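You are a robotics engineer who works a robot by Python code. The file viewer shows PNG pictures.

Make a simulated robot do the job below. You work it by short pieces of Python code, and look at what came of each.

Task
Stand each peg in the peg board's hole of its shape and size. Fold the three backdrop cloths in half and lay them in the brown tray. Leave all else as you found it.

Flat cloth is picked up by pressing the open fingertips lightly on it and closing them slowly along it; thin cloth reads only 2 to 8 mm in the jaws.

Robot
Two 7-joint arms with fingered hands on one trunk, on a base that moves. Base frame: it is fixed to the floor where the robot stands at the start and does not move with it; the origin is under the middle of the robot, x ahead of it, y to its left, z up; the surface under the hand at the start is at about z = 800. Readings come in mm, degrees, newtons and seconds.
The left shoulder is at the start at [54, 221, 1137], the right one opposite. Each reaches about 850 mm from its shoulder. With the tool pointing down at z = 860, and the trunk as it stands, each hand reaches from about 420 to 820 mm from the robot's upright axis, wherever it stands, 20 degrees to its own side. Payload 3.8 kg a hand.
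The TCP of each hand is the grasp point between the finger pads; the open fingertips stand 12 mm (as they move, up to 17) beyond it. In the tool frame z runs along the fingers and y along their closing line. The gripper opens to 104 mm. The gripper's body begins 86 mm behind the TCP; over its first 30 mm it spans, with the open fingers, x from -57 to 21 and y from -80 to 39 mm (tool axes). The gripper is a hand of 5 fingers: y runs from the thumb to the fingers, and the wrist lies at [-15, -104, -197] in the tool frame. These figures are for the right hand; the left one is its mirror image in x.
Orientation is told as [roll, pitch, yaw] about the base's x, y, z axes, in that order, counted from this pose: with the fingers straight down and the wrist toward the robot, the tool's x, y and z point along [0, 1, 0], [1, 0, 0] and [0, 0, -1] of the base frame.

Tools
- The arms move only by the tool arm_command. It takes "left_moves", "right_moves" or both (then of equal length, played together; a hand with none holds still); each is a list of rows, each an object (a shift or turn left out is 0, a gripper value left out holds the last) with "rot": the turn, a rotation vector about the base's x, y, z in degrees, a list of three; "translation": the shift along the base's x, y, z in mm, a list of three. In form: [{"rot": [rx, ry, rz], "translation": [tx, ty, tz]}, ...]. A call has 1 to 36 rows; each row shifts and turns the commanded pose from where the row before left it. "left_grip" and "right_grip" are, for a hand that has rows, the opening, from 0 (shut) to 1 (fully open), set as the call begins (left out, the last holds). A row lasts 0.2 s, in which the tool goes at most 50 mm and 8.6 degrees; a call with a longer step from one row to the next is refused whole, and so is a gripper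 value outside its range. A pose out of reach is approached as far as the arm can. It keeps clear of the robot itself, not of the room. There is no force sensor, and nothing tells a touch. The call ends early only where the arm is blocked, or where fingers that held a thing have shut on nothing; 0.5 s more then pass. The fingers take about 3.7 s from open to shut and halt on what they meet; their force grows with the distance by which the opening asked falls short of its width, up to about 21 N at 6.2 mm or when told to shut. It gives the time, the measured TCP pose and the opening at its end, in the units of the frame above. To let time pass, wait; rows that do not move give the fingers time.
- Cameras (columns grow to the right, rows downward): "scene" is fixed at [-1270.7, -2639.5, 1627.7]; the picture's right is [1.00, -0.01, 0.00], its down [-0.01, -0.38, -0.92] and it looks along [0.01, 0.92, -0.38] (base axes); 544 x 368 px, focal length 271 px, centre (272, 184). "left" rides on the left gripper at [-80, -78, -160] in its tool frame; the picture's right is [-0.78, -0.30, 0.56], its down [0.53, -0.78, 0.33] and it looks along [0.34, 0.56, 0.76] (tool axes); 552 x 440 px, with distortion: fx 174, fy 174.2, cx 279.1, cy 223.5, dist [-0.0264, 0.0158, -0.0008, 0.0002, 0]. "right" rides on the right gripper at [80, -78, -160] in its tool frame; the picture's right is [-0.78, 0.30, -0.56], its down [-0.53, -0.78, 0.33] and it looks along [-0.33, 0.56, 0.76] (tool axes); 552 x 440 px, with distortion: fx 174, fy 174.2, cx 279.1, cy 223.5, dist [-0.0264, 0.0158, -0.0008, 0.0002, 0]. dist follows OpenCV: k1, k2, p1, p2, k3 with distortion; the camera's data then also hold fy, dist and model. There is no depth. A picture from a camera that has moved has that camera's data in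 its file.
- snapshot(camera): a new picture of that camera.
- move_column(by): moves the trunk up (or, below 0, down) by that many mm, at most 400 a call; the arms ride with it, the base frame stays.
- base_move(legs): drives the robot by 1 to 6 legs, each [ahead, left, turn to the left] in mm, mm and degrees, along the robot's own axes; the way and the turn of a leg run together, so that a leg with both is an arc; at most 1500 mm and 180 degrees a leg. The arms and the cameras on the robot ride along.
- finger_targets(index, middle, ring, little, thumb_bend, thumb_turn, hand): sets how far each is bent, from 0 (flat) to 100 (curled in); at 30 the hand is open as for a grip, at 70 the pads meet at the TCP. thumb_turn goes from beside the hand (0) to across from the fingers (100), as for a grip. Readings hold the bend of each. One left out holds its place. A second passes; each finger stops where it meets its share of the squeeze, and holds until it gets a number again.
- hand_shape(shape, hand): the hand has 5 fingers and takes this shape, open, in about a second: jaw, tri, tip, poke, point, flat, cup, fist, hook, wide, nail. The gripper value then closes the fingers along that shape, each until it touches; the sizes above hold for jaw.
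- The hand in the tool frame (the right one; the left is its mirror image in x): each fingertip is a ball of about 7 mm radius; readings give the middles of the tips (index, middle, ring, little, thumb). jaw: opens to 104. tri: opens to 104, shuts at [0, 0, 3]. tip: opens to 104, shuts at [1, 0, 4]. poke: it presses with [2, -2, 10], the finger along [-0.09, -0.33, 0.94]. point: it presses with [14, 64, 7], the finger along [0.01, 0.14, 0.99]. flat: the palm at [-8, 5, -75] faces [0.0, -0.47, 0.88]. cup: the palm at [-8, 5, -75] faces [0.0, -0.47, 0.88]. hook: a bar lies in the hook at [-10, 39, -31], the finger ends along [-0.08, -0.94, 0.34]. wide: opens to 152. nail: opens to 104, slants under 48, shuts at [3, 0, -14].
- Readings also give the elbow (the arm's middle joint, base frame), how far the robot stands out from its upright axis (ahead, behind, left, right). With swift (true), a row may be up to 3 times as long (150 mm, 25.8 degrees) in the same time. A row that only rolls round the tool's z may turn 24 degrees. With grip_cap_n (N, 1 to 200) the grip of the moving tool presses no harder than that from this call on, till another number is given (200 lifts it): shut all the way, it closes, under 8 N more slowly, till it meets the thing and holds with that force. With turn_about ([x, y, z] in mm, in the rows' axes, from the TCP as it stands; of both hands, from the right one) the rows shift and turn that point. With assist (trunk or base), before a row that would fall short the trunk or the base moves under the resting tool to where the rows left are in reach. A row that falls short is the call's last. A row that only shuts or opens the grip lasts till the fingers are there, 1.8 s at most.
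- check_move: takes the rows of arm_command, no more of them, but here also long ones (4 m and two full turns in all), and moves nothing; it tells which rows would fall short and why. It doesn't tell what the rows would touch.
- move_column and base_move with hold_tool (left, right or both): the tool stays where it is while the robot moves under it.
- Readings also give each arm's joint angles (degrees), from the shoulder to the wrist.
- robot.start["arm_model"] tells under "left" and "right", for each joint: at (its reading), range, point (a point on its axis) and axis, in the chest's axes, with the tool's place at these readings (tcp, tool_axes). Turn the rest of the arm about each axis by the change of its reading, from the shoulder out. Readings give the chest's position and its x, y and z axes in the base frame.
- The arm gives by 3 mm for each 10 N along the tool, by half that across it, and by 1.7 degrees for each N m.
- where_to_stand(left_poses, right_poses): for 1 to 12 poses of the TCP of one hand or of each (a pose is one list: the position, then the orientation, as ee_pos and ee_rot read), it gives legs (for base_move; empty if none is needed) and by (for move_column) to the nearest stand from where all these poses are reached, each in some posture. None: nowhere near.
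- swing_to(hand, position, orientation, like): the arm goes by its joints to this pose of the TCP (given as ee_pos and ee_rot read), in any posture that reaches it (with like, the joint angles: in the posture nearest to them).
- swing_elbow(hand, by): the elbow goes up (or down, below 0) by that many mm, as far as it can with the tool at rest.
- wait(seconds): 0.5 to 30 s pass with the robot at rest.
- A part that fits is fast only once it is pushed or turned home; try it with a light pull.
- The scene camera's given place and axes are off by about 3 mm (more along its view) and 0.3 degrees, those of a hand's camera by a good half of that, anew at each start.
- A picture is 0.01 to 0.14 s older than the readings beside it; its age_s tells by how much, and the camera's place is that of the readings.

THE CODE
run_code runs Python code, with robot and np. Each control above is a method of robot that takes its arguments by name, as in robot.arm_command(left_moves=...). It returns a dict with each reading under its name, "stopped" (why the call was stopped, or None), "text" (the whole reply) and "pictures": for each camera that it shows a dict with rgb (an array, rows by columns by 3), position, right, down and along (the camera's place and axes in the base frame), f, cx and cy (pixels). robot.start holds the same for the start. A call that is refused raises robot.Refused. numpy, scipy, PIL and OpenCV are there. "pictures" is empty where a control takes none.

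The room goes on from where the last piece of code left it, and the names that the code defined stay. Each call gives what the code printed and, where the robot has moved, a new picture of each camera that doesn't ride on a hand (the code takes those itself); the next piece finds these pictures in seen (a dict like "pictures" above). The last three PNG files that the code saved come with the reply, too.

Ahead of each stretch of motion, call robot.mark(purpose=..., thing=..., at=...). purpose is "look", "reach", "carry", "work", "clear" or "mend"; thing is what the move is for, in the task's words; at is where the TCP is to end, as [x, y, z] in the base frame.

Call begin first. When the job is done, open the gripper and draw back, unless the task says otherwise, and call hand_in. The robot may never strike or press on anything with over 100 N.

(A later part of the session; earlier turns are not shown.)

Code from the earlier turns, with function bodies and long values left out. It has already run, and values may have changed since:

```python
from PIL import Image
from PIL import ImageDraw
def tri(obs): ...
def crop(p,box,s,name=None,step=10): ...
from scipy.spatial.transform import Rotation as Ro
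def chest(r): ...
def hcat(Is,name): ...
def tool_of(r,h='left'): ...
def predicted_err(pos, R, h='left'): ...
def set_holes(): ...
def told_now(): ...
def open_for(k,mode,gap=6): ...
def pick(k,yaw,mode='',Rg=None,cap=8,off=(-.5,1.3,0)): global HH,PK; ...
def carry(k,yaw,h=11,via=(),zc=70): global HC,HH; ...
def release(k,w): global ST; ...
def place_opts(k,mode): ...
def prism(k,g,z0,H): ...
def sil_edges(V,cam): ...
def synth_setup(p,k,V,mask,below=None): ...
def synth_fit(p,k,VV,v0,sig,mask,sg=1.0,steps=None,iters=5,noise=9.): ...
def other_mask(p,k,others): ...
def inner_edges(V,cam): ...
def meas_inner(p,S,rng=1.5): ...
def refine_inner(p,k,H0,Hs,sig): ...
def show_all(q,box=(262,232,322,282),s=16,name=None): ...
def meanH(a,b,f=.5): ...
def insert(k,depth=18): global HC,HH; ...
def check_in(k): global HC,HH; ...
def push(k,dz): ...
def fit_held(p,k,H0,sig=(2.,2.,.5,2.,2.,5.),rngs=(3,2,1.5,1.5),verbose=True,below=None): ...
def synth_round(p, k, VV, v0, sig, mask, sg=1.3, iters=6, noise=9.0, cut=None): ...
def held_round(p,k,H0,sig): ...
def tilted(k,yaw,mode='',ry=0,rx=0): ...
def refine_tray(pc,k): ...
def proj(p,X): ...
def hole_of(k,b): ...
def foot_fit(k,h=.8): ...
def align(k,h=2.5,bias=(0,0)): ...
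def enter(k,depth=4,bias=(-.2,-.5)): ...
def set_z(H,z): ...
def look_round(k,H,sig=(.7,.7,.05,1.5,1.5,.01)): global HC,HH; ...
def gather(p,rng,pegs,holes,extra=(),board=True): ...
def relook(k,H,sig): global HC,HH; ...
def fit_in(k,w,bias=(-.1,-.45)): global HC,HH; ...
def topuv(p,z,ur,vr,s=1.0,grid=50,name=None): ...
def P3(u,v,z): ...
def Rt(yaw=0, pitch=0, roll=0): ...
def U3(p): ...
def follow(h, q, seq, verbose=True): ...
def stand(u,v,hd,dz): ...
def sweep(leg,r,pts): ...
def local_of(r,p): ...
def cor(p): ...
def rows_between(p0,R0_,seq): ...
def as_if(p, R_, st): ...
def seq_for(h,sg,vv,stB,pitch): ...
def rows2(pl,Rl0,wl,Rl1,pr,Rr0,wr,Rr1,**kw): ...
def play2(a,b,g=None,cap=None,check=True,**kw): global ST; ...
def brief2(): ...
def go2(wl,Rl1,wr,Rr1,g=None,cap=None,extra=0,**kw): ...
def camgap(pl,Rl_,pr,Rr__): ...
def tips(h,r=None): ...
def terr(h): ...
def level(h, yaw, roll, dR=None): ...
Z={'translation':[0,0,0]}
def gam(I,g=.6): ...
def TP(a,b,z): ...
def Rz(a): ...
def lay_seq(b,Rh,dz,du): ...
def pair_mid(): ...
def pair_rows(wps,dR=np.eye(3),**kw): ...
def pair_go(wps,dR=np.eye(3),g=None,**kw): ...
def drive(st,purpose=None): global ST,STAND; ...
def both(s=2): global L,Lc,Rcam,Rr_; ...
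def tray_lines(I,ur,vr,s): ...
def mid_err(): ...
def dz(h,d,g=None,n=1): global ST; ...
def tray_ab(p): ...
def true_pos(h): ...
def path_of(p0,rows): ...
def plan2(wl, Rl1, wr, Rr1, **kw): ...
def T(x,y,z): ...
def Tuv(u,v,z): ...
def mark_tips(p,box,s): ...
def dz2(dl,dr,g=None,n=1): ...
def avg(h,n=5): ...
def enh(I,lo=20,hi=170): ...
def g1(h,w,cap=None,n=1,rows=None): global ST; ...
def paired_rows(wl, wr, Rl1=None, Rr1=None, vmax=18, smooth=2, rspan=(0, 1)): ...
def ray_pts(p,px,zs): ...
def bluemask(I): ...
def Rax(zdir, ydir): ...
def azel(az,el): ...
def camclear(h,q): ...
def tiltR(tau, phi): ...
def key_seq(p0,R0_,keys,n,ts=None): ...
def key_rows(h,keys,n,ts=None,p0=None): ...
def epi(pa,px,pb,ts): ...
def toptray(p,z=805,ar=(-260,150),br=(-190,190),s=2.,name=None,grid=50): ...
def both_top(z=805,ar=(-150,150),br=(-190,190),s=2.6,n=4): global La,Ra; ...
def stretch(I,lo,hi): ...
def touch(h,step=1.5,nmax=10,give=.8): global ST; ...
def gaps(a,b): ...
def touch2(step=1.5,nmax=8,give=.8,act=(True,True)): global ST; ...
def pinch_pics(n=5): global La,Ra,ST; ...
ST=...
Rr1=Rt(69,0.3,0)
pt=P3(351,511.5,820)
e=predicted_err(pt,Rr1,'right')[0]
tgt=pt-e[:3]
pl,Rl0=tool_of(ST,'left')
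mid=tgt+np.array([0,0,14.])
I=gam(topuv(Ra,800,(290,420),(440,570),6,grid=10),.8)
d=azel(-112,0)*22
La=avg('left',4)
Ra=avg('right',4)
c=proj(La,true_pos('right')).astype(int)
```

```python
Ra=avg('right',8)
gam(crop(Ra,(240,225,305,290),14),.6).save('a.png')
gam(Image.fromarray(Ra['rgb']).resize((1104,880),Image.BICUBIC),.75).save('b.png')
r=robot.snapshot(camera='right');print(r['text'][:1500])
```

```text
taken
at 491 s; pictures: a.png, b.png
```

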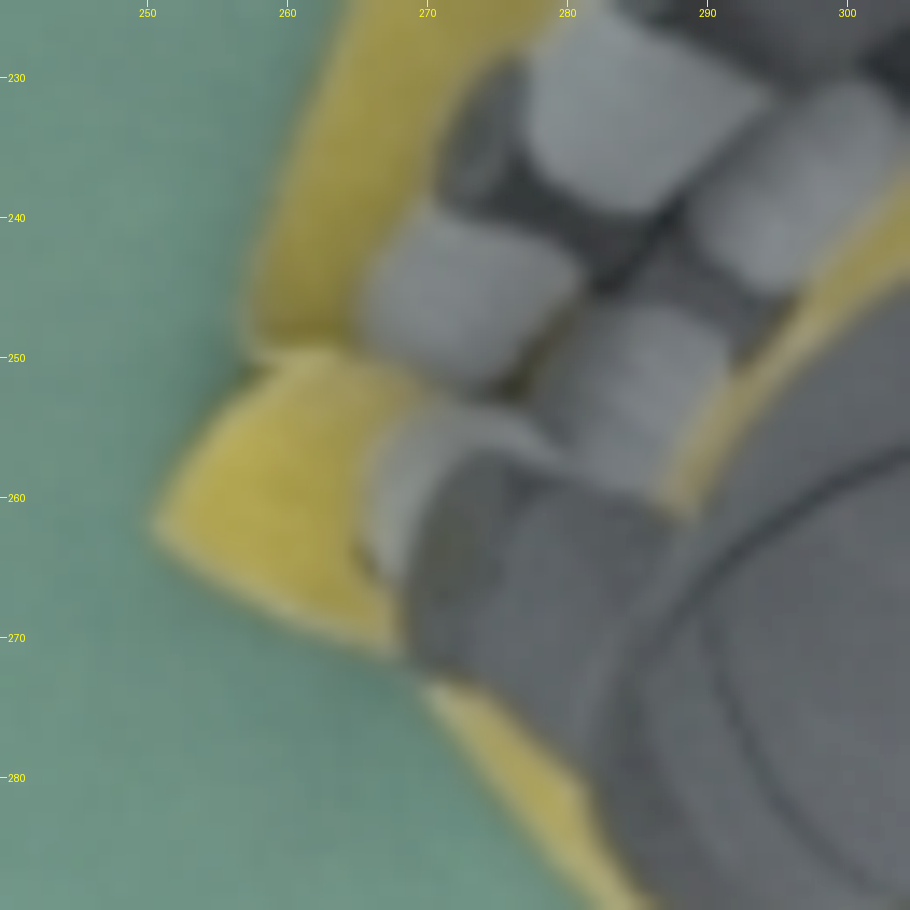

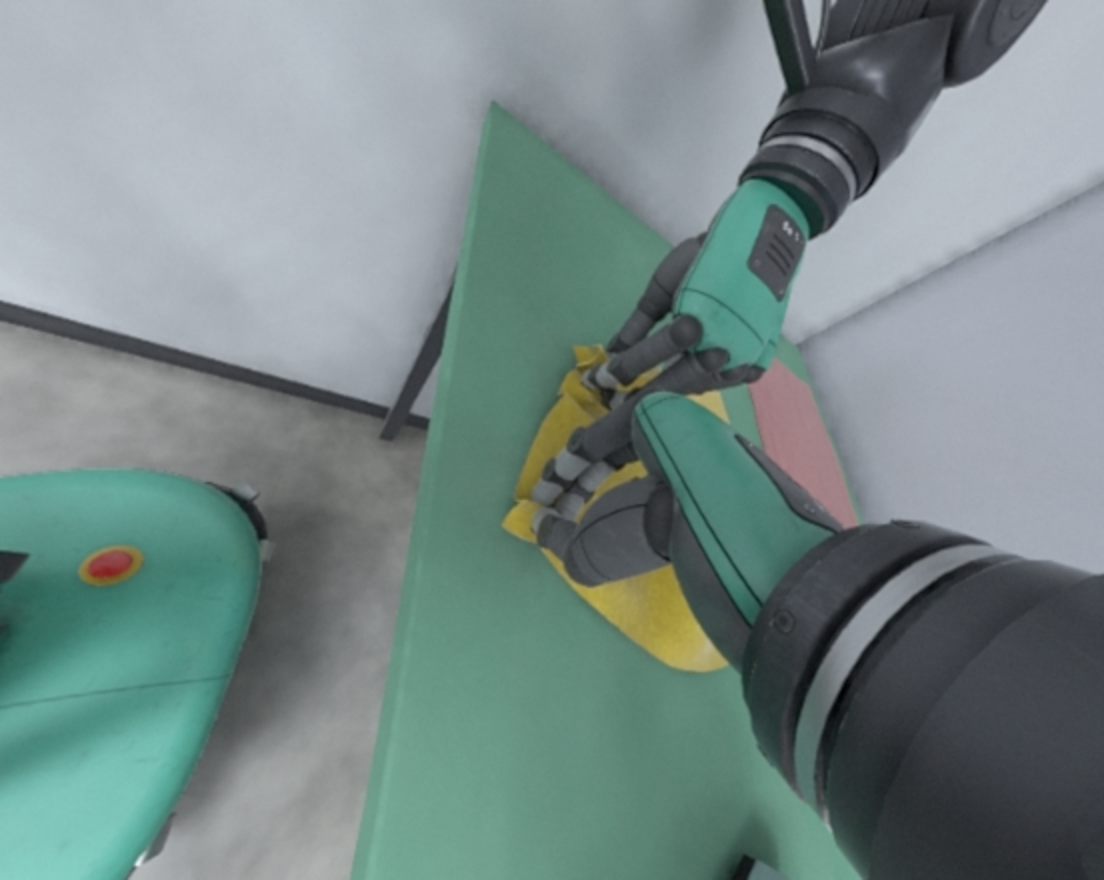

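```python
robot.mark(purpose='mend',thing='yellow backdrop cloth, near-right corner',at=[float(v) for v in ST['right_ee_pos']])
g1('right',52,cap=20,n=2)
print(ST['right_ee_rot'],U3(ST['right_ee_pos']))
Ra=avg('right',5)
gam(crop(Ra,(210,195,330,315),7),.65).save('a.png')
```

```text
right dz 0.2 w 55.4 [49.0, 50.0, 95.0, 96.0, 49.0, 100.0] [[9.2, 34.8, 4.2], [-9.0, 33.9, 3.7], [0.1, -38.3, 3.7]] None 492.5
[-0.1, -0.4, 50.3] [353.3  511.37 807.6 ]
at 492 s; pictures: scene, a.png
```

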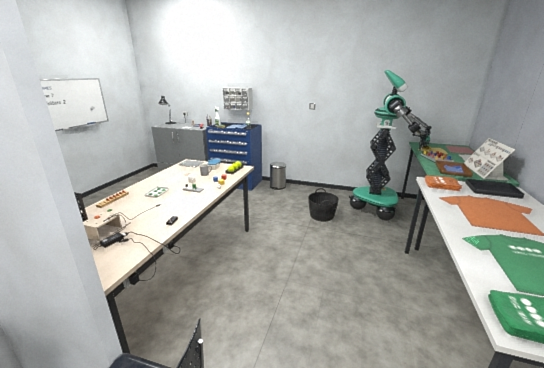

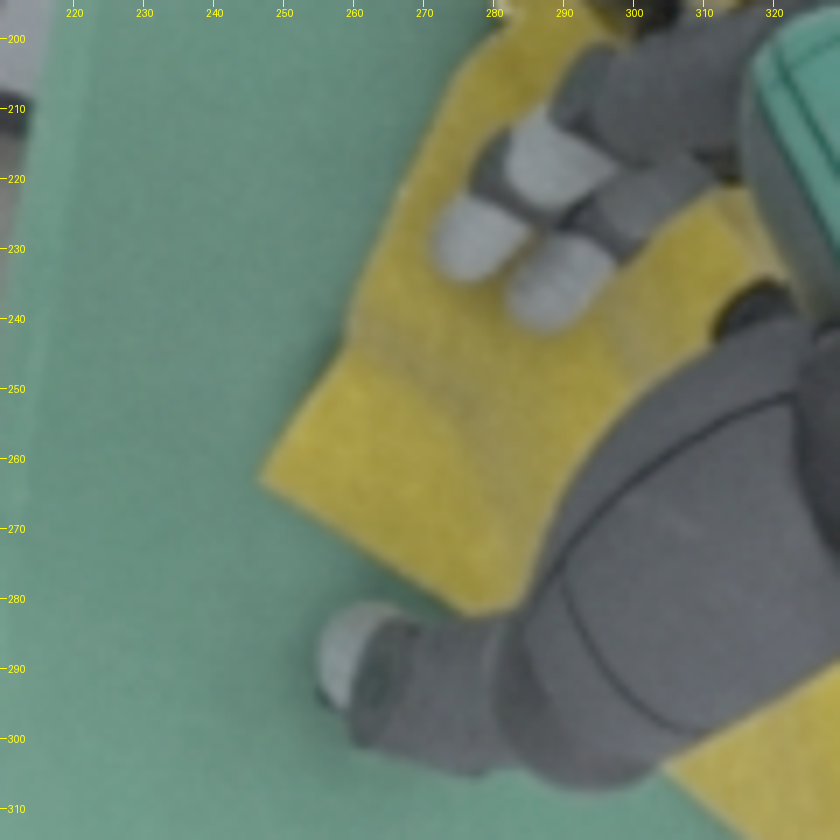

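```python
La=avg('left',5)
def marktips(I,h,ur,vr,s):
    d=ImageDraw.Draw(I)
    for t in tips(h)+terr(h)[:3]:
        u=U3(t);print(h,u.round(1));x=(vr[1]-u[1])*s;y=(ur[1]-u[0])*s;d.ellipse([x-5,y-5,x+5,y+5],outline=(255,0,0))
    return I
marktips(gam(topuv(Ra,800,(290,440),(450,660),5,grid=10),.8),'right',(290,440),(450,660),5).save('a.png')
marktips(gam(topuv(La,800,(290,440),(450,660),5,grid=10),.8),'left',(290,440),(450,660),5).save('b.png')
c=proj(La,true_pos('right')).astype(int);gam(crop(La,(c[0]-45,c[1]-45,c[0]+45,c[1]+65),8),.65).save('c.png')
```

```text
right [356.1 550.9 806.7]
right [372.8 543.5 807.2]
right [338.4 479.4 806.7]
left [384.  621.3 811. ]
left [400.8 615.3 813.9]
left [395.8 630.5 814.5]
at 492 s; pictures: a.png, b.png, c.png
```

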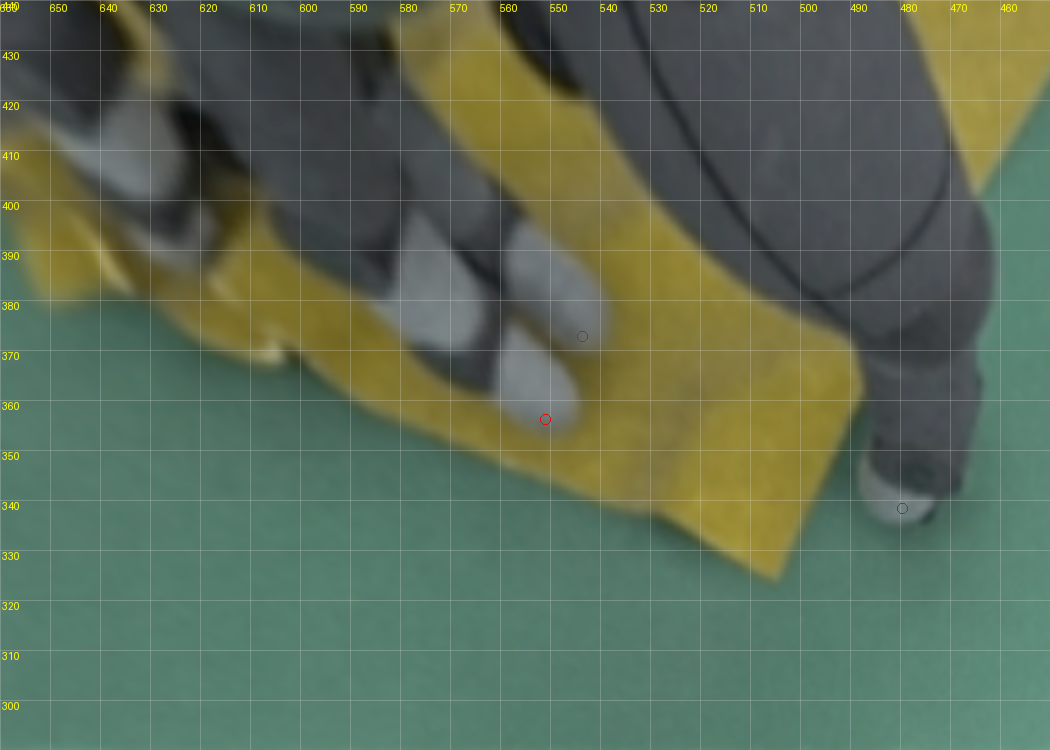

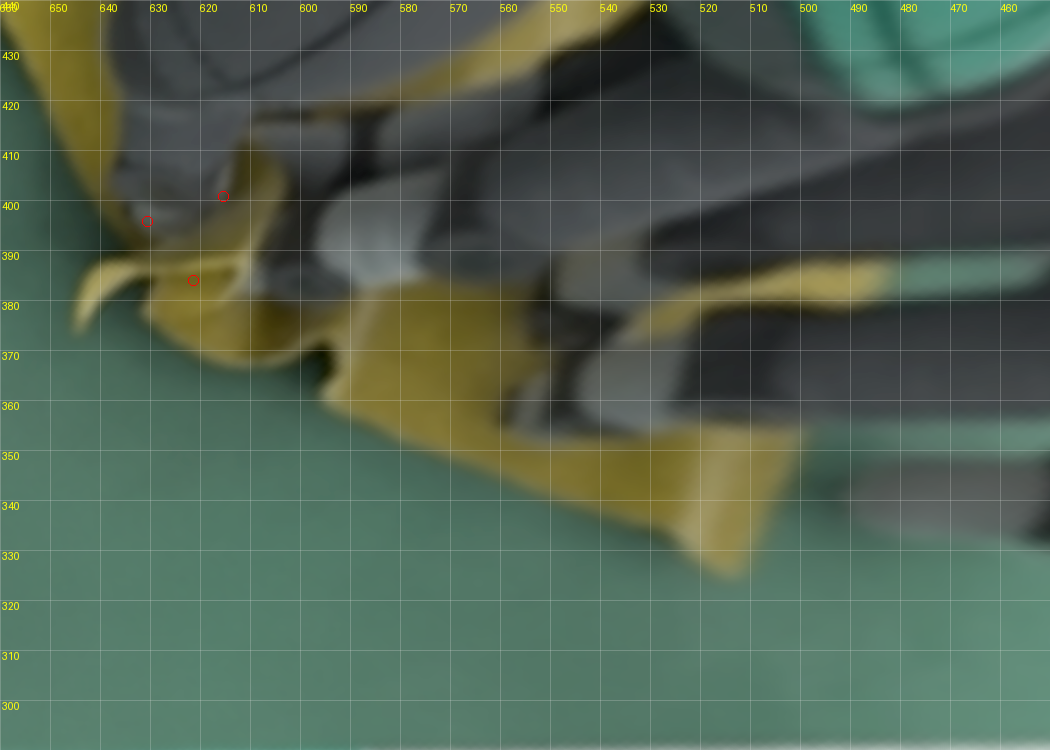

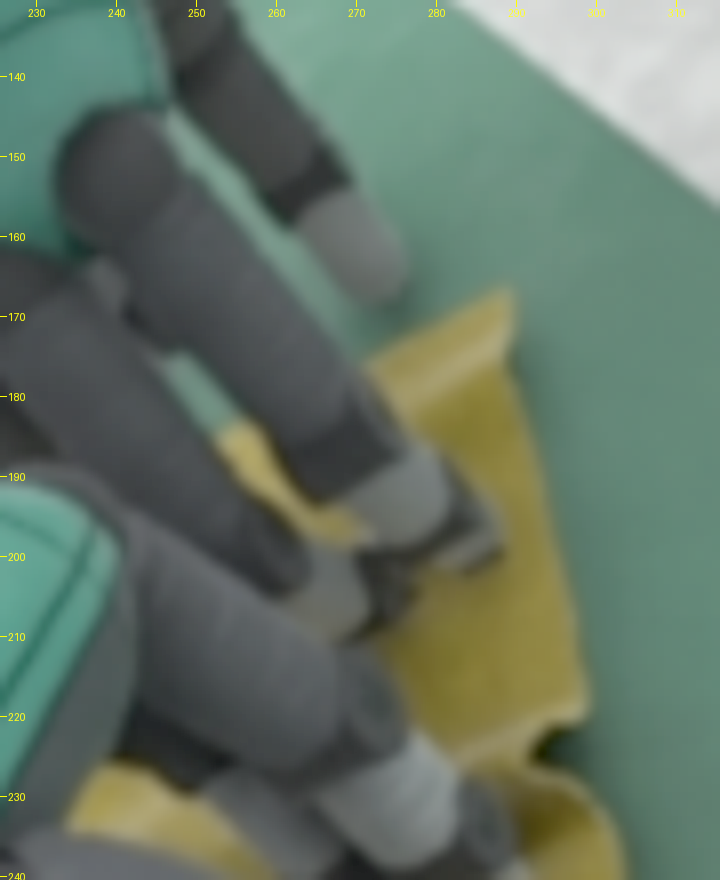

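```python
pl,Rl0=tool_of(ST,'left');pr,Rr0=tool_of(ST,'right')
Rr1=Rt(68,-0.9,0)
rv=Ro.from_matrix(Rr1@Rr0.T).as_rotvec(degrees=True)
def TR(u,v,z,rot):
    t=Tuv(u,v,z);t['rot']=[float(x) for x in rot];return t
d=azel(68,0)*16
a=[Z,Tuv(d[0]*.5,d[1]*.5,0),Tuv(d[0]*.5,d[1]*.5,0),Z]
b=[T(0,0,9),TR(2.8,7.8,1,rv/2),TR(2.8,7.8,-1,rv/2),T(0,0,-2.5)]
play2(a,b,cap=10)
g1('right',49,rows=[T(0,0,-1)])
touch('right',step=1.2,nmax=6,give=1.6)
print(ST['right_fingertips'],U3(ST['right_ee_pos']),ST['right_ee_rot'])
Ra=avg('right',4);La=avg('left',4);gam(crop(Ra,(210,195,330,315),6),.65).save('a.png')
c=proj(La,true_pos('right')).astype(int);gam(crop(La,(c[0]-45,c[1]-45,c[0]+45,c[1]+65),8),.65).save('c.png')
```

```text
left uvz [406.8 641.8 820.9] rpy [-0.2, -0.1, -118.6] w 4.7 q [  59.   44.  -92.   56.  126.  -61. -107.] elb [ 168.  786. 1199.] bend [70.0, 70.0, 100.0, 100.0, 69.0, 100.0]
right uvz [359.3 526.5 812.4] rpy [0.0, 1.1, 49.3] w 51.5 q [ 46.   7. -84.  68.  52. -38.  -6.] elb [ 181.  157. 1119.] bend [50.0, 50.0, 95.0, 96.0, 50.0, 100.0]
t 493.6 chest z 1323.1 out [520.0, 380.0, 460.0, 340.0] 
right dz -1.2 w 48.0 [51.0, 52.0, 95.0, 96.0, 51.0, 100.0] [[8.3, 30.5, 3.4], [-7.8, 31.2, 4.4], [0.5, -30.3, 2.5]] None 494.3
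809.9 -0.1 | 808.7 -0.1 | 808.5 0.9 | 807.9 1.5 | 807.7 2.5 | 
[[9.4, 31.0, 3.7], [-9.0, 32.5, 3.5], [-24.4, -6.3, -55.4], [-35.7, -8.4, -61.7], [0.6, -32.7, 3.1]] [358.32 527.11 807.7 ] [0.0, 0.7, 49.4]
at 497 s; pictures: scene, a.png, c.png
```

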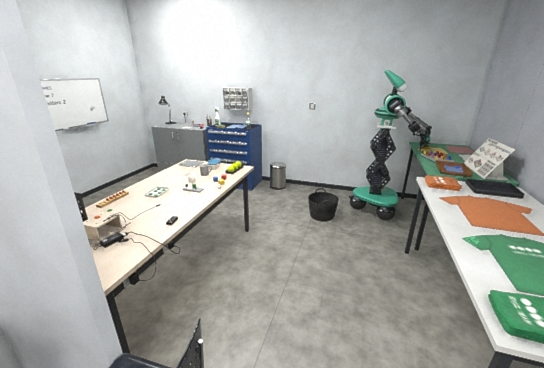

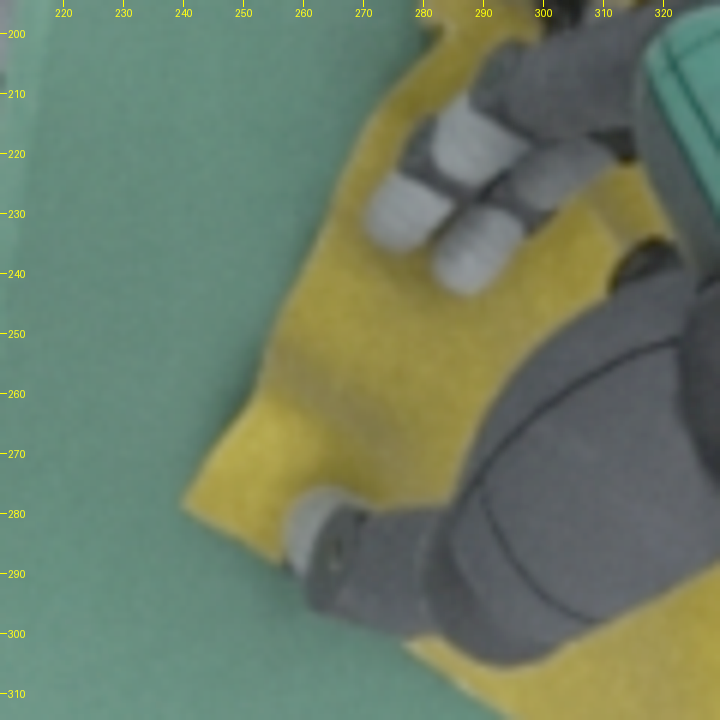

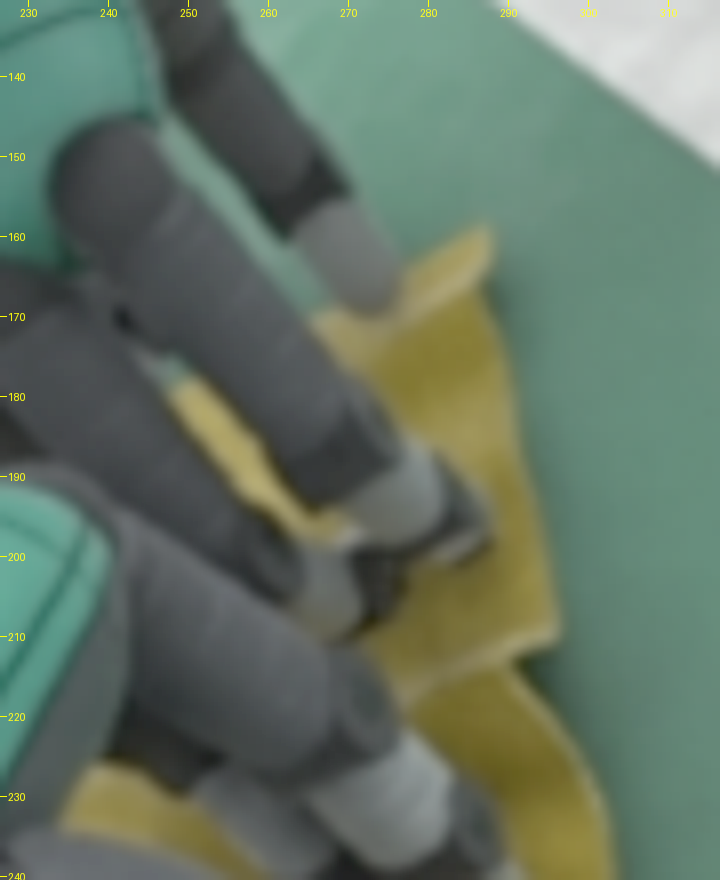

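```python
robot.mark(purpose='reach',thing='yellow backdrop cloth, near-right corner',at=[float(v) for v in ST['right_ee_pos']])
g1('right',7,cap=20,n=3)
La=avg('left',4);Ra=avg('right',6)
gam(crop(Ra,(235,220,310,295),10),.6).save('b.png')
c=proj(La,true_pos('right')).astype(int);gam(crop(La,(c[0]-45,c[1]-45,c[0]+45,c[1]+65),8),.65).save('a.png')
```

```text
right dz -1.0 w 5.1 [70.0, 71.0, 97.0, 98.0, 74.0, 100.0] [[8.3, 9.3, 2.2], [-9.5, 4.0, 1.9], [1.4, 0.4, -0.1]] stopped in row 3 (right hand): the held thing left the tool; the commanded pose is now the measured one 499.5
at 499 s; pictures: scene, b.png, a.png
```

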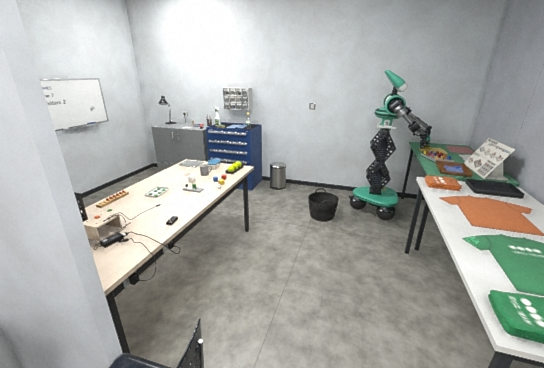

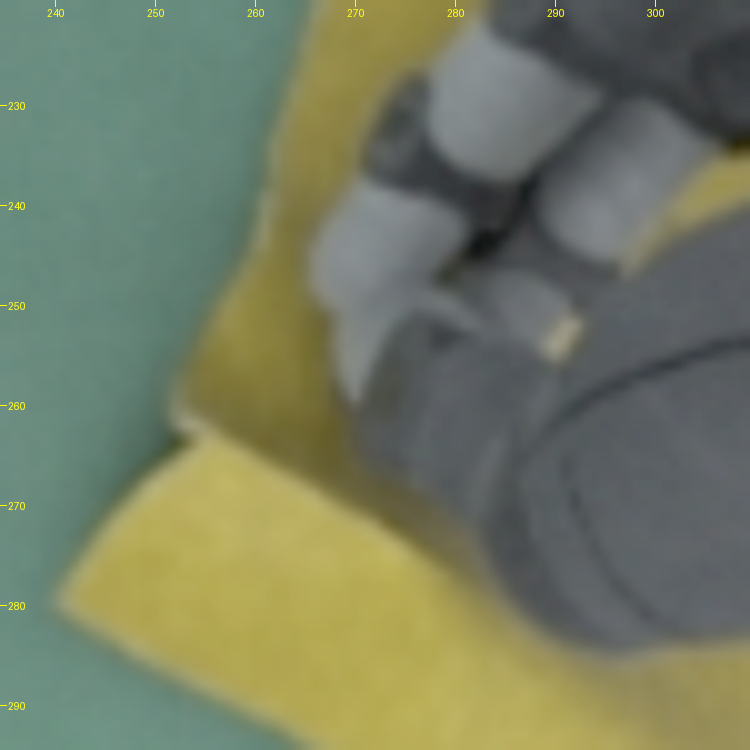

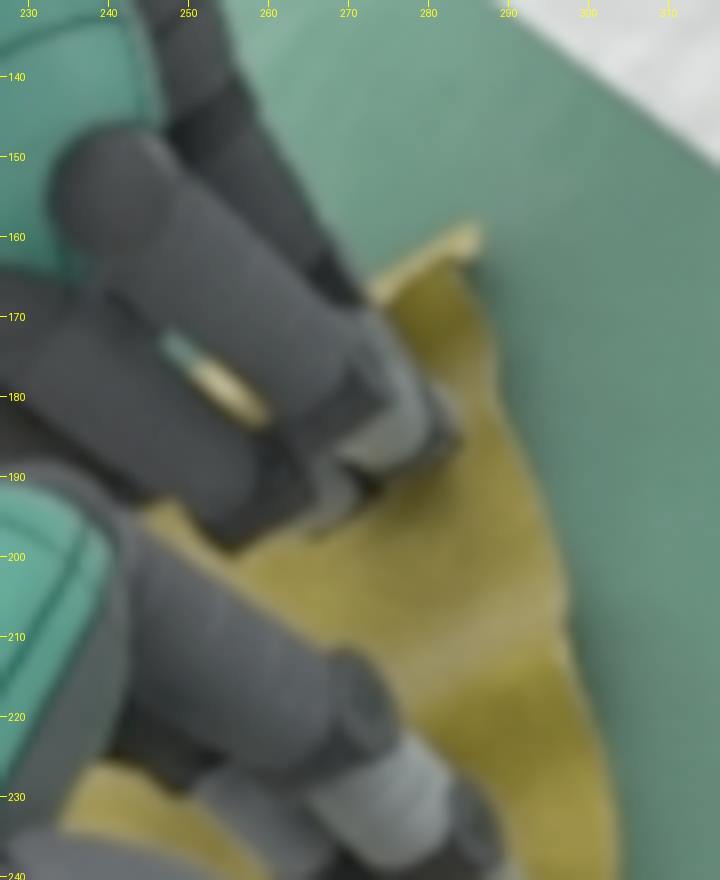

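```python
La=avg('left',8);Ra=avg('right',8)
gam(crop(La,(262,150,302,190),20),.65).save('a.png')
gam(crop(Ra,(232,240,302,310),12),.65).save('b.png')
marktips(gam(topuv(Ra,800,(290,440),(450,620),5,grid=10),.8),'right',(290,440),(450,620),5).save('c.png')
for a_,b_ in [((240,279.5),(285.3,158.5)),((254,262.5),(283.5,162.5))]:
    X,e=tri([(Ra,np.array(a_)),(La,np.array(b_))]);print(U3(X).round(1),e)
```

```text
right [354.1 541.5 807.3]
right [368.6 529.9 807.7]
right [357.2 530.7 809.8]
[325.8 503.6 795.6] [array([-0., -0.]), array([-0.,  0.])]
[333.8 520.5 806.9] [array([-1.3, -0.5]), array([-1. ,  0.3])]
at 499 s; pictures: a.png, b.png, c.png
```

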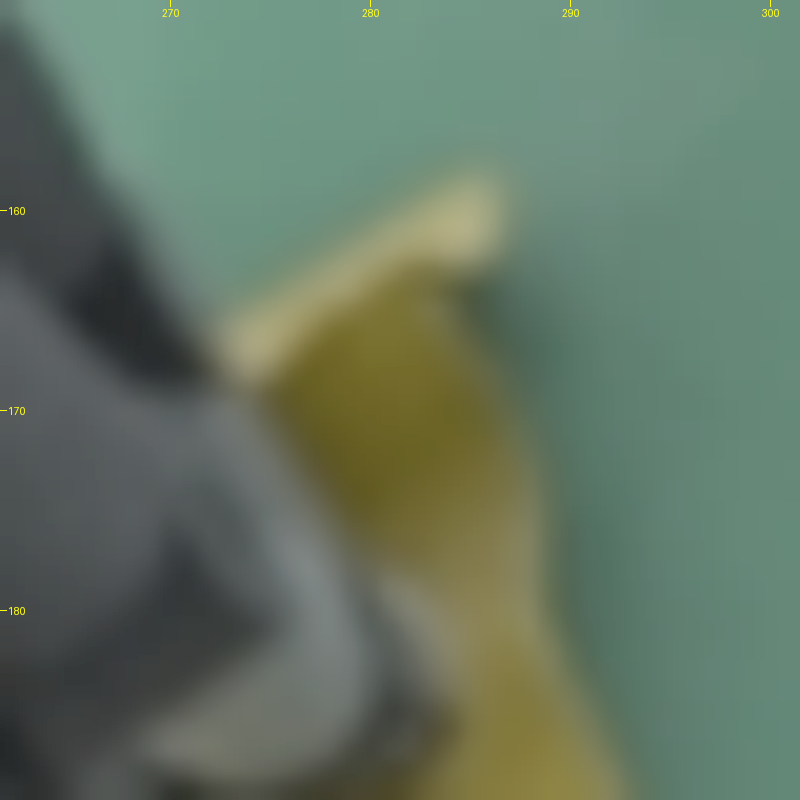

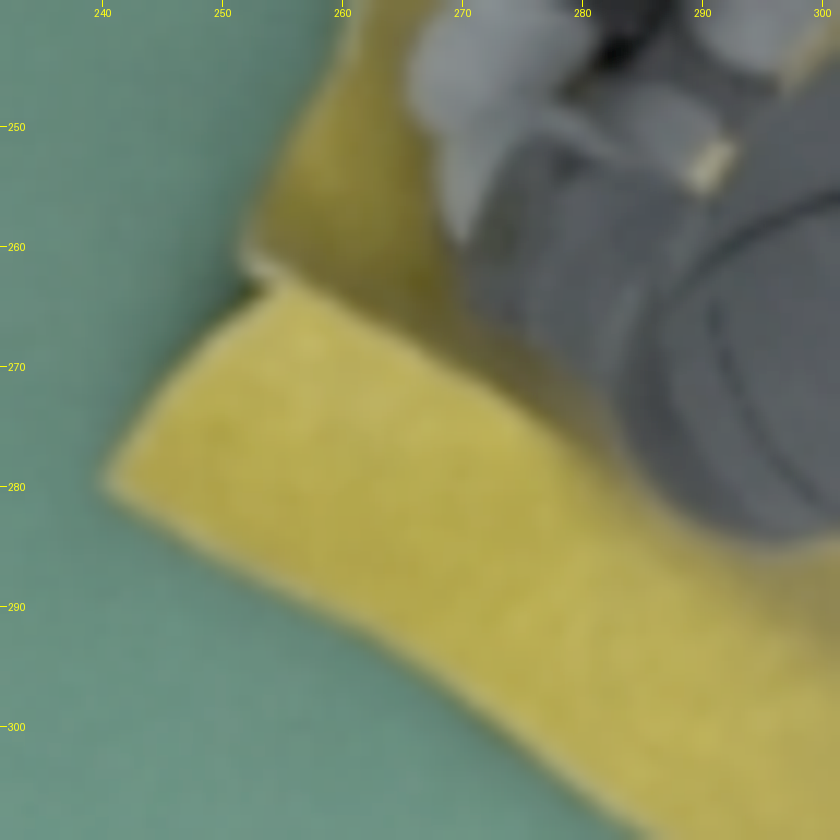

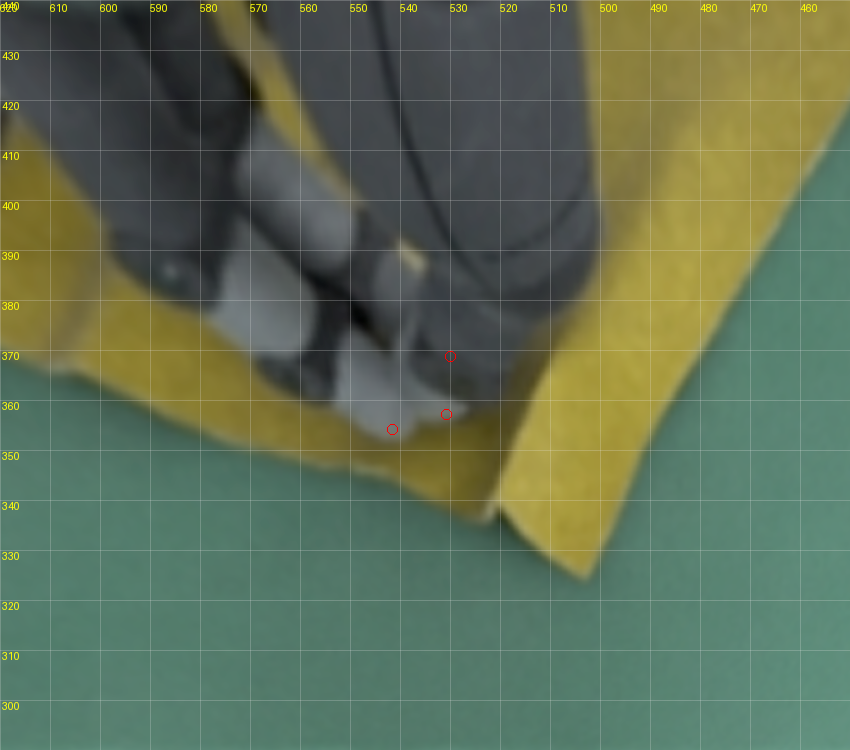

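```python
robot.mark(purpose='mend',thing='yellow backdrop cloth, near-right corner',at=[float(v) for v in P3(354.5,511,809)])
pr,Rr0=tool_of(ST,'right');Rr1=Rt(68,0.0,0)
rv=Ro.from_matrix(Rr1@Rr0.T).as_rotvec(degrees=True)
g1('right',None,rows=[T(0,0,9),T(0,0,8)])
g1('right',23,cap=10,rows=[TR(-2,-8,1,rv/2),TR(-1.7,-8,-1,rv/2),Z])
g1('right',None,rows=[T(0,0,-7),T(0,0,-4.5)])
print(ST['right_fingertips'],U3(ST['right_ee_pos']),ST['right_ee_rot'])
Ra=avg('right',6);La=avg('left',4);gam(crop(Ra,(235,220,310,295),10),.6).save('a.png')
marktips(gam(topuv(Ra,800,(290,440),(450,620),5,grid=10),.8),'right',(290,440),(450,620),5).save('c.png')
```

```text
right dz 17.5 w 7.4 [67.0, 68.0, 95.0, 96.0, 67.0, 100.0] [[9.8, 11.3, 4.0], [-9.0, 9.6, 3.9], [-0.2, -10.8, 3.4]] None 500.3
right dz 0.5 w 23.8 [61.0, 61.0, 95.0, 96.0, 61.0, 100.0] [[9.0, 19.8, 3.8], [-7.8, 18.7, 4.2], [0.0, -18.9, 3.2]] None 501.1
right dz -11.9 w 23.8 [61.0, 61.0, 95.0, 96.0, 61.0, 100.0] [[9.0, 19.8, 3.8], [-7.8, 18.7, 4.2], [0.0, -18.9, 3.2]] None 501.8
[[9.0, 19.8, 3.8], [-7.8, 18.7, 4.2], [-24.5, -7.7, -54.2], [-35.3, -8.0, -61.9], [0.0, -18.9, 3.2]] [356.37 509.77 812.8 ] [-0.2, 0.0, 49.3]
right [354.3 535.2 812. ]
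right [369.5 527.9 811.7]
right [348.2 496.  812.7]
at 502 s; pictures: scene, a.png, c.png
```

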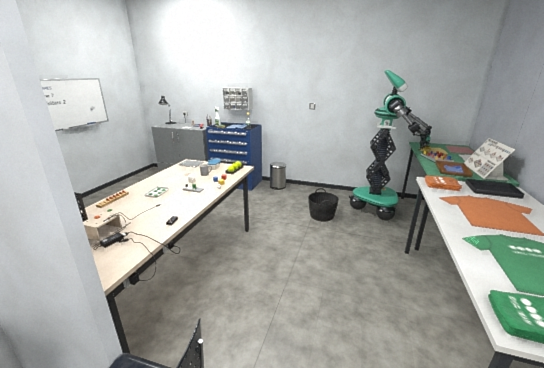

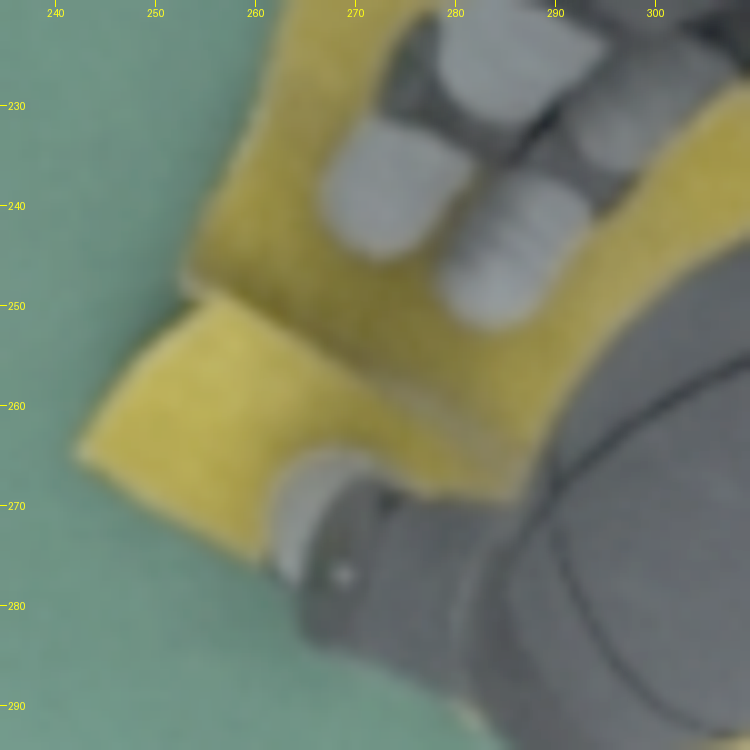

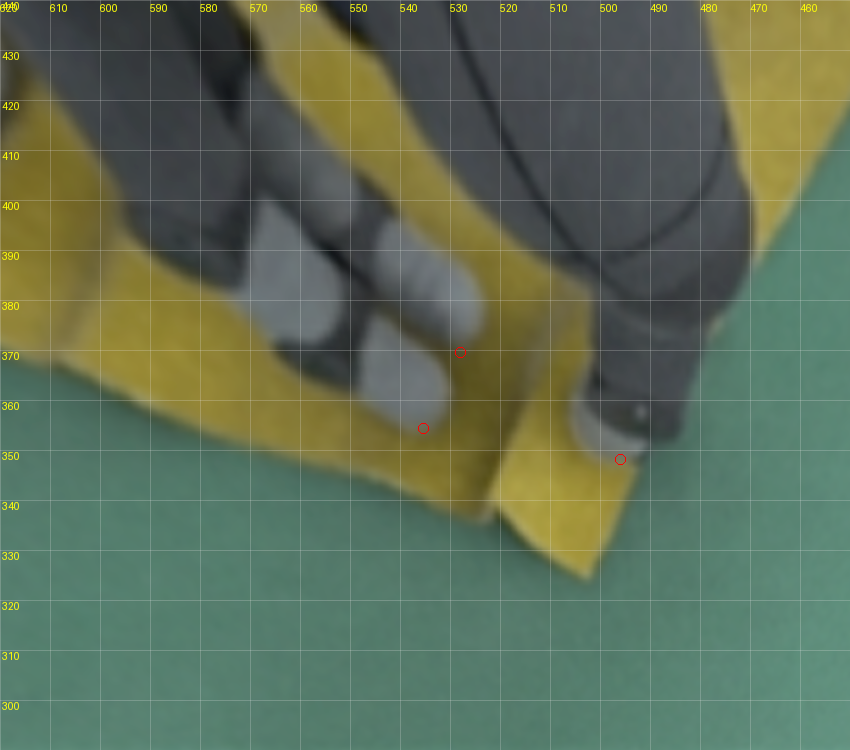

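```python
g1('right',None,rows=[Tuv(0,0.8,-3.2),T(0,0,-1.7)])
print(U3(ST['right_ee_pos']))
g1('right',0,cap=10,n=3)
La=avg('left',4);Ra=avg('right',6)
gam(crop(Ra,(235,220,310,295),10),.6).save('b.png')
c=proj(La,true_pos('right')).astype(int);gam(crop(La,(c[0]-45,c[1]-45,c[0]+45,c[1]+65),8),.65).save('a.png')
```

```text
right dz -4.5 w 23.8 [61.0, 61.0, 95.0, 96.0, 61.0, 100.0] [[9.0, 19.8, 3.8], [-7.8, 18.7, 4.2], [0.0, -18.9, 3.2]] None 502.5
[355.92 511.41 808.3 ]
right dz 1.1 w 0.0 [71.0, 71.0, 100.0, 100.0, 70.0, 100.0] [[7.4, 4.0, 4.2], [-7.1, 2.0, 4.9], [0.0, -10.0, 3.7]] None 505.0
at 505 s; pictures: scene, b.png, a.png
```

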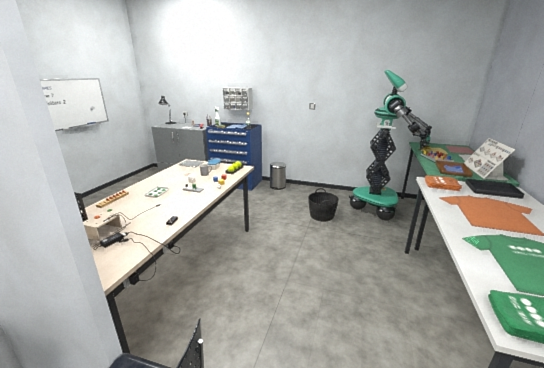

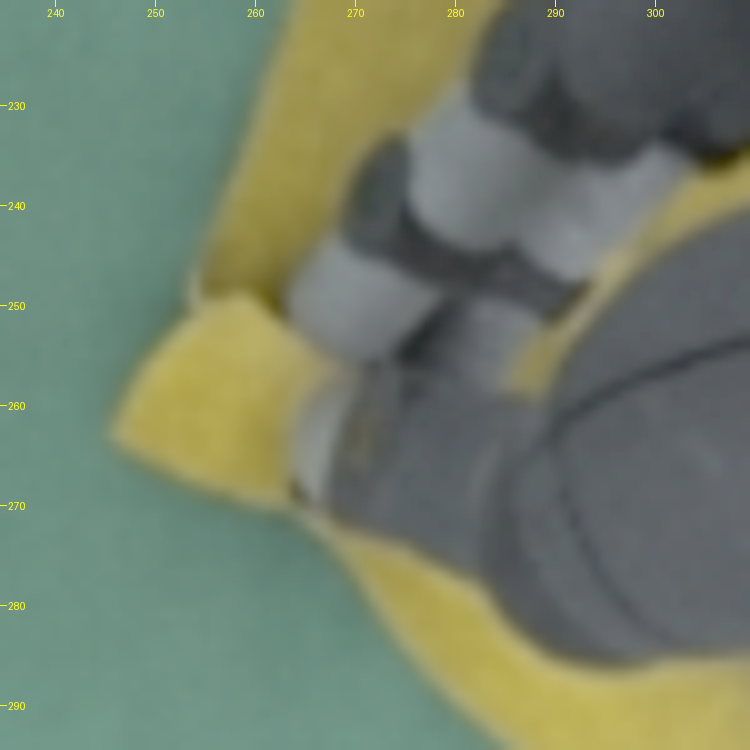

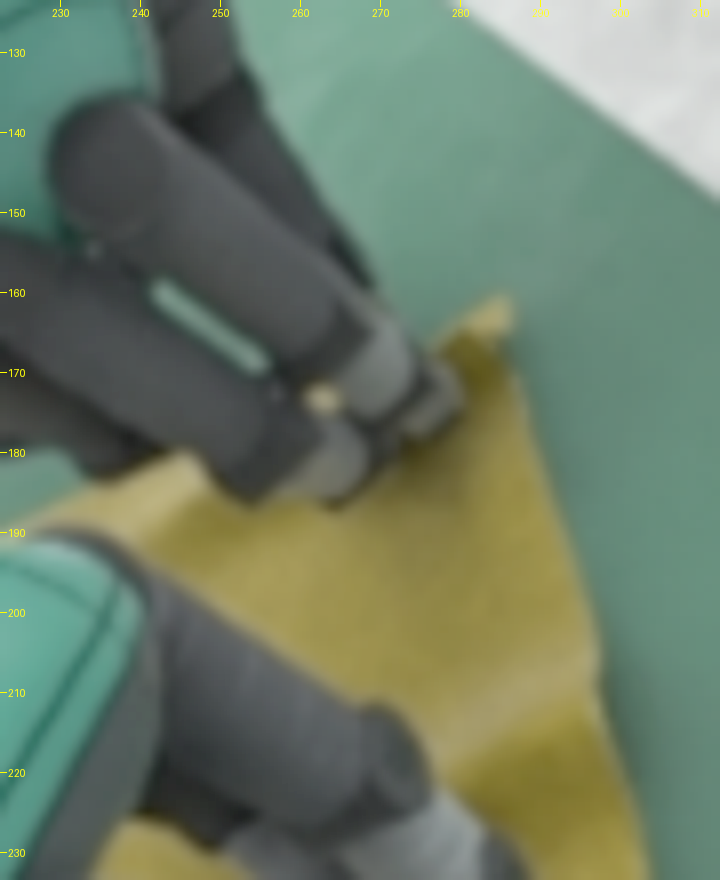

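```python
play2([T(0,0,4),T(0,0,5)],[T(0,0,7),T(0,0,8)],check=False)
La=avg('left',4);Ra=avg('right',6)
gam(crop(Ra,(235,220,310,295),10),.6).save('b.png')
c=proj(La,true_pos('right')).astype(int);gam(crop(La,(c[0]-45,c[1]-45,c[0]+45,c[1]+65),8),.65).save('a.png')
print(ST['right_fingertips'])
```

```text
left uvz [406.2 641.2 829.9] rpy [-0.2, 0.0, -118.6] w 4.7 q [  60.   45.  -92.   59.  126.  -62. -106.] elb [ 166.  791. 1204.] bend [70.0, 70.0, 100.0, 100.0, 69.0, 100.0]
right uvz [356.1 510.9 823.3] rpy [-0.3, -0.1, 49.3] w 0.0 q [ 46.  12. -83.  74.  50. -39.  -4.] elb [ 178.  133. 1118.] bend [71.0, 70.0, 100.0, 100.0, 70.0, 100.0]
t 505.9 chest z 1323.0 out [520.0, 380.0, 460.0, 340.0] 
[[7.4, 4.0, 4.2], [-6.9, 3.3, 4.3], [-24.6, -3.6, -64.8], [-36.8, -6.0, -69.8], [0.0, -10.0, 3.7]]
at 506 s; pictures: scene, b.png, a.png
```

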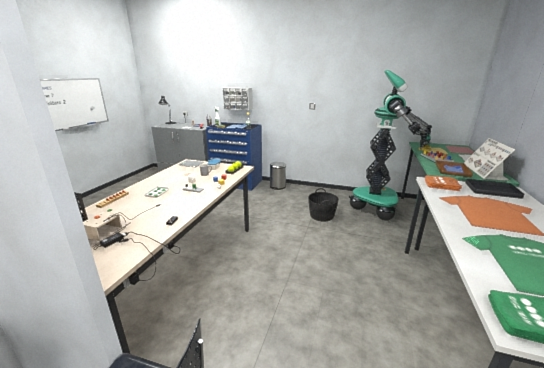

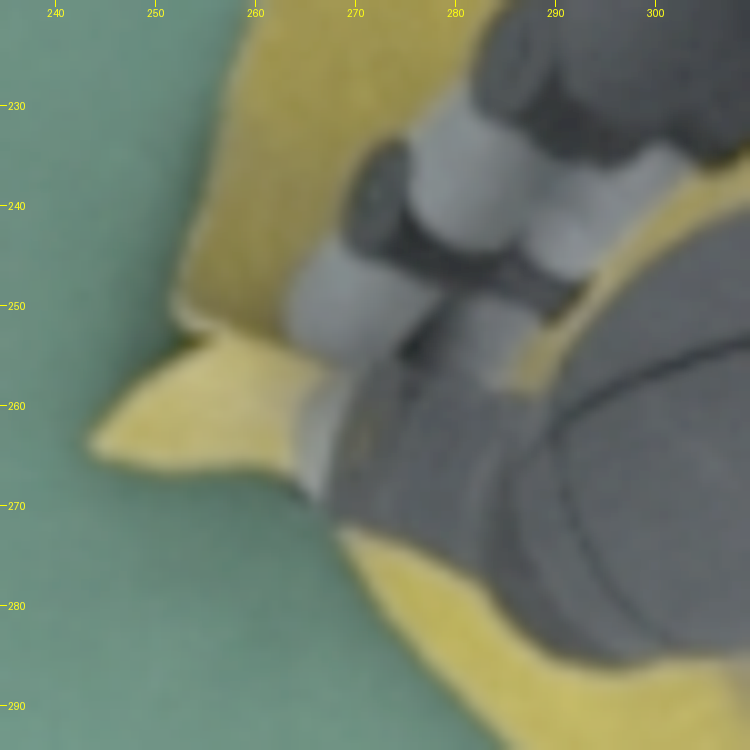

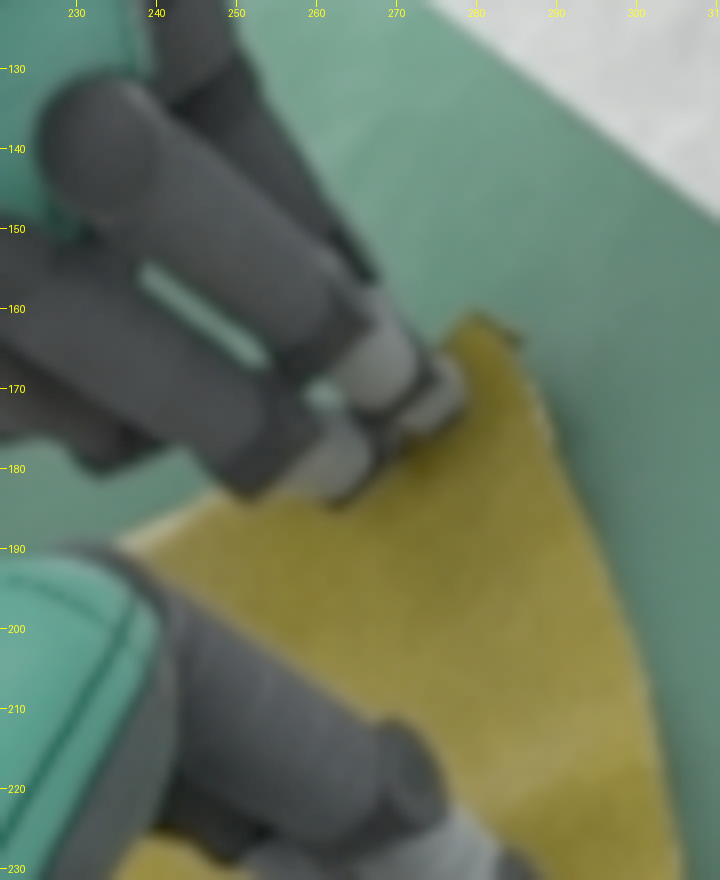

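```python
def pair(mid,az,span,dzl=0):
    d=azel(az,0)*span/2
    return P3(mid[0]+d[0],mid[1]+d[1],mid[2]+dzl/2),P3(mid[0]-d[0],mid[1]-d[1],mid[2]-dzl/2)
print(U3(true_pos('left')),U3(true_pos('right')))
W=[pair((392,574,880),71,150),pair((440,556,980),74,160),pair((462,540,1080),80,163),pair((455,520,1180),90,163)]
Rl1=Rt(-84,0,0);Rr1=Rt(84,0,0)
a,b=paired_rows([w[0] for w in W],[w[1] for w in W],Rl1,Rr1,vmax=30,rspan=(.3,1))
gaps(a,b);print(len(a));print(robot.check_move(left_moves=a,right_moves=b)['text'])
ch=chest(ST);chB=stand(9,-22,-11.9,0);print(ch[0],chB[0])
dzc=ch[0][2]-chB[0][2];chB=stand(9,-22,-11.9,dzc)
for h,k,sg in(('left',0,1),('right',1,-1)):
    seq=[(W[1][k],Rt(-100 if k==0 else 68),ch),(W[3][k],Rt(-84*sg),ch)]
    o=follow(h,np.array(ST[h+'_joint angles'],float),seq)
    Rb=Rt(-3.8-84*sg)
    follow(h,o[-1][0],[(TP(a_,82*sg,z_),Rb,chB) for a_,z_ in[(-150,1180),(-140,1100),(0,1030),(100,920),(60,870),(-63,815)]])
```

```text
[399.58 640.53 823.77] [354.88 514.6  826.35]
span [134. 137. 143. 149. 153. 155. 158. 159. 161. 162. 162. 162. 162. 163. 163. 163.]
camgap [281, 287, 293, 297, 300, 302, 304, 305, 305, 306, 306, 306, 306, 306, 306]
15
every row is in reach
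left fingertips at the last pose, as now bent (base frame): [[621.0, 419.0, 1183.0], [637.0, 412.0, 1185.0], [657.0, 422.0, 1252.0], [668.0, 420.0, 1258.0], [633.0, 427.0, 1186.0]]
right fingertips at the last pose, as now bent (base frame): [[565.0, 272.0, 1173.0], [579.0, 266.0, 1172.0], [593.0, 252.0, 1242.0], [603.0, 245.0, 1247.0], [566.0, 257.0, 1173.0]]
[  58.   386.9 1323. ] [  11.8   -29.83 1142.8 ]
  left [462. 633. 980.] q [ 57.  43. -57.  64. 102. -85. -89.] e 0.0 elb [ 172.  788. 1209.] mg 30
  left [ 455.  602. 1180.] q [ 76.  53. -60.  84. 109. -85. -54.] e 0.0 elb [ 165.  824. 1287.] mg 30
  left [ 368.  -74. 1180.] q [ 75.  47. -67. 119.  92. -69.  -6.] e 0.0 elb [ 308.  340. 1289.] mg 25
  left [ 378.  -74. 1100.] q [ 65.  47. -69. 118.  83. -63. -10.] e 0.0 elb [ 296.  343. 1249.] mg 26
  left [ 518.  -84. 1030.] q [ 59.  31. -63.  80.  86. -65. -38.] e 0.0 elb [ 314.  270. 1211.] mg 50
  left [618. -90. 920.] q [ 67.  -3. -51.   5.  87. -63. -84.] e 16.3 elb [ 318.   98. 1238.] mg 3
  left [578. -88. 870.] q [  -3.  -22. -140.    3.  -79.   87. -171.] e 887.2 elb [  -1.   76. 1066.] mg 1
  left [455. -80. 815.] q [  97.  -22.  -99.    3. -102.   53. -171.] e 539.3 elb [ 280.    7. 1359.] mg 1
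  right [418. 479. 980.] q [ 55.  17. -68.  86.  61. -59.  -9.] e 0.0 elb [ 209.  104. 1163.] mg 40
  right [ 455.  439. 1180.] q [ 81.  19. -66.  78.  94. -75. -29.] e 0.0 elb [ 252.   94. 1285.] mg 40
  right [ 357. -237. 1180.] q [ 70.  59. -60. 110. 111. -79. -43.] e 0.0 elb [  82. -504. 1287.] mg 34
  right [ 367. -238. 1100.] q [ 59.  57. -60. 108. 104. -74. -49.] e 0.0 elb [  78. -499. 1252.] mg 36
  right [ 507. -247. 1030.] q [ 63.  30. -61.  63.  97. -78. -69.] e 0.0 elb [ 180. -410. 1225.] mg 37
  right [ 607. -254.  920.] q [ 169.  -22.  -32.    3.  100. -114. -171.] e 1132.6 elb [  10. -121. 1594.] mg 1
  right [ 567. -251.  870.] q [ 169.  -22.  -27.    3.   88. -107. -171.] e 1167.4 elb [   8. -124. 1595.] mg 1
  right [ 444. -243.  815.] q [ 169.  -22.  -20.    3.   86. -114. -171.] e 1164.1 elb [   7. -126. 1596.] mg 1
at 506 s; pictures: scene
```

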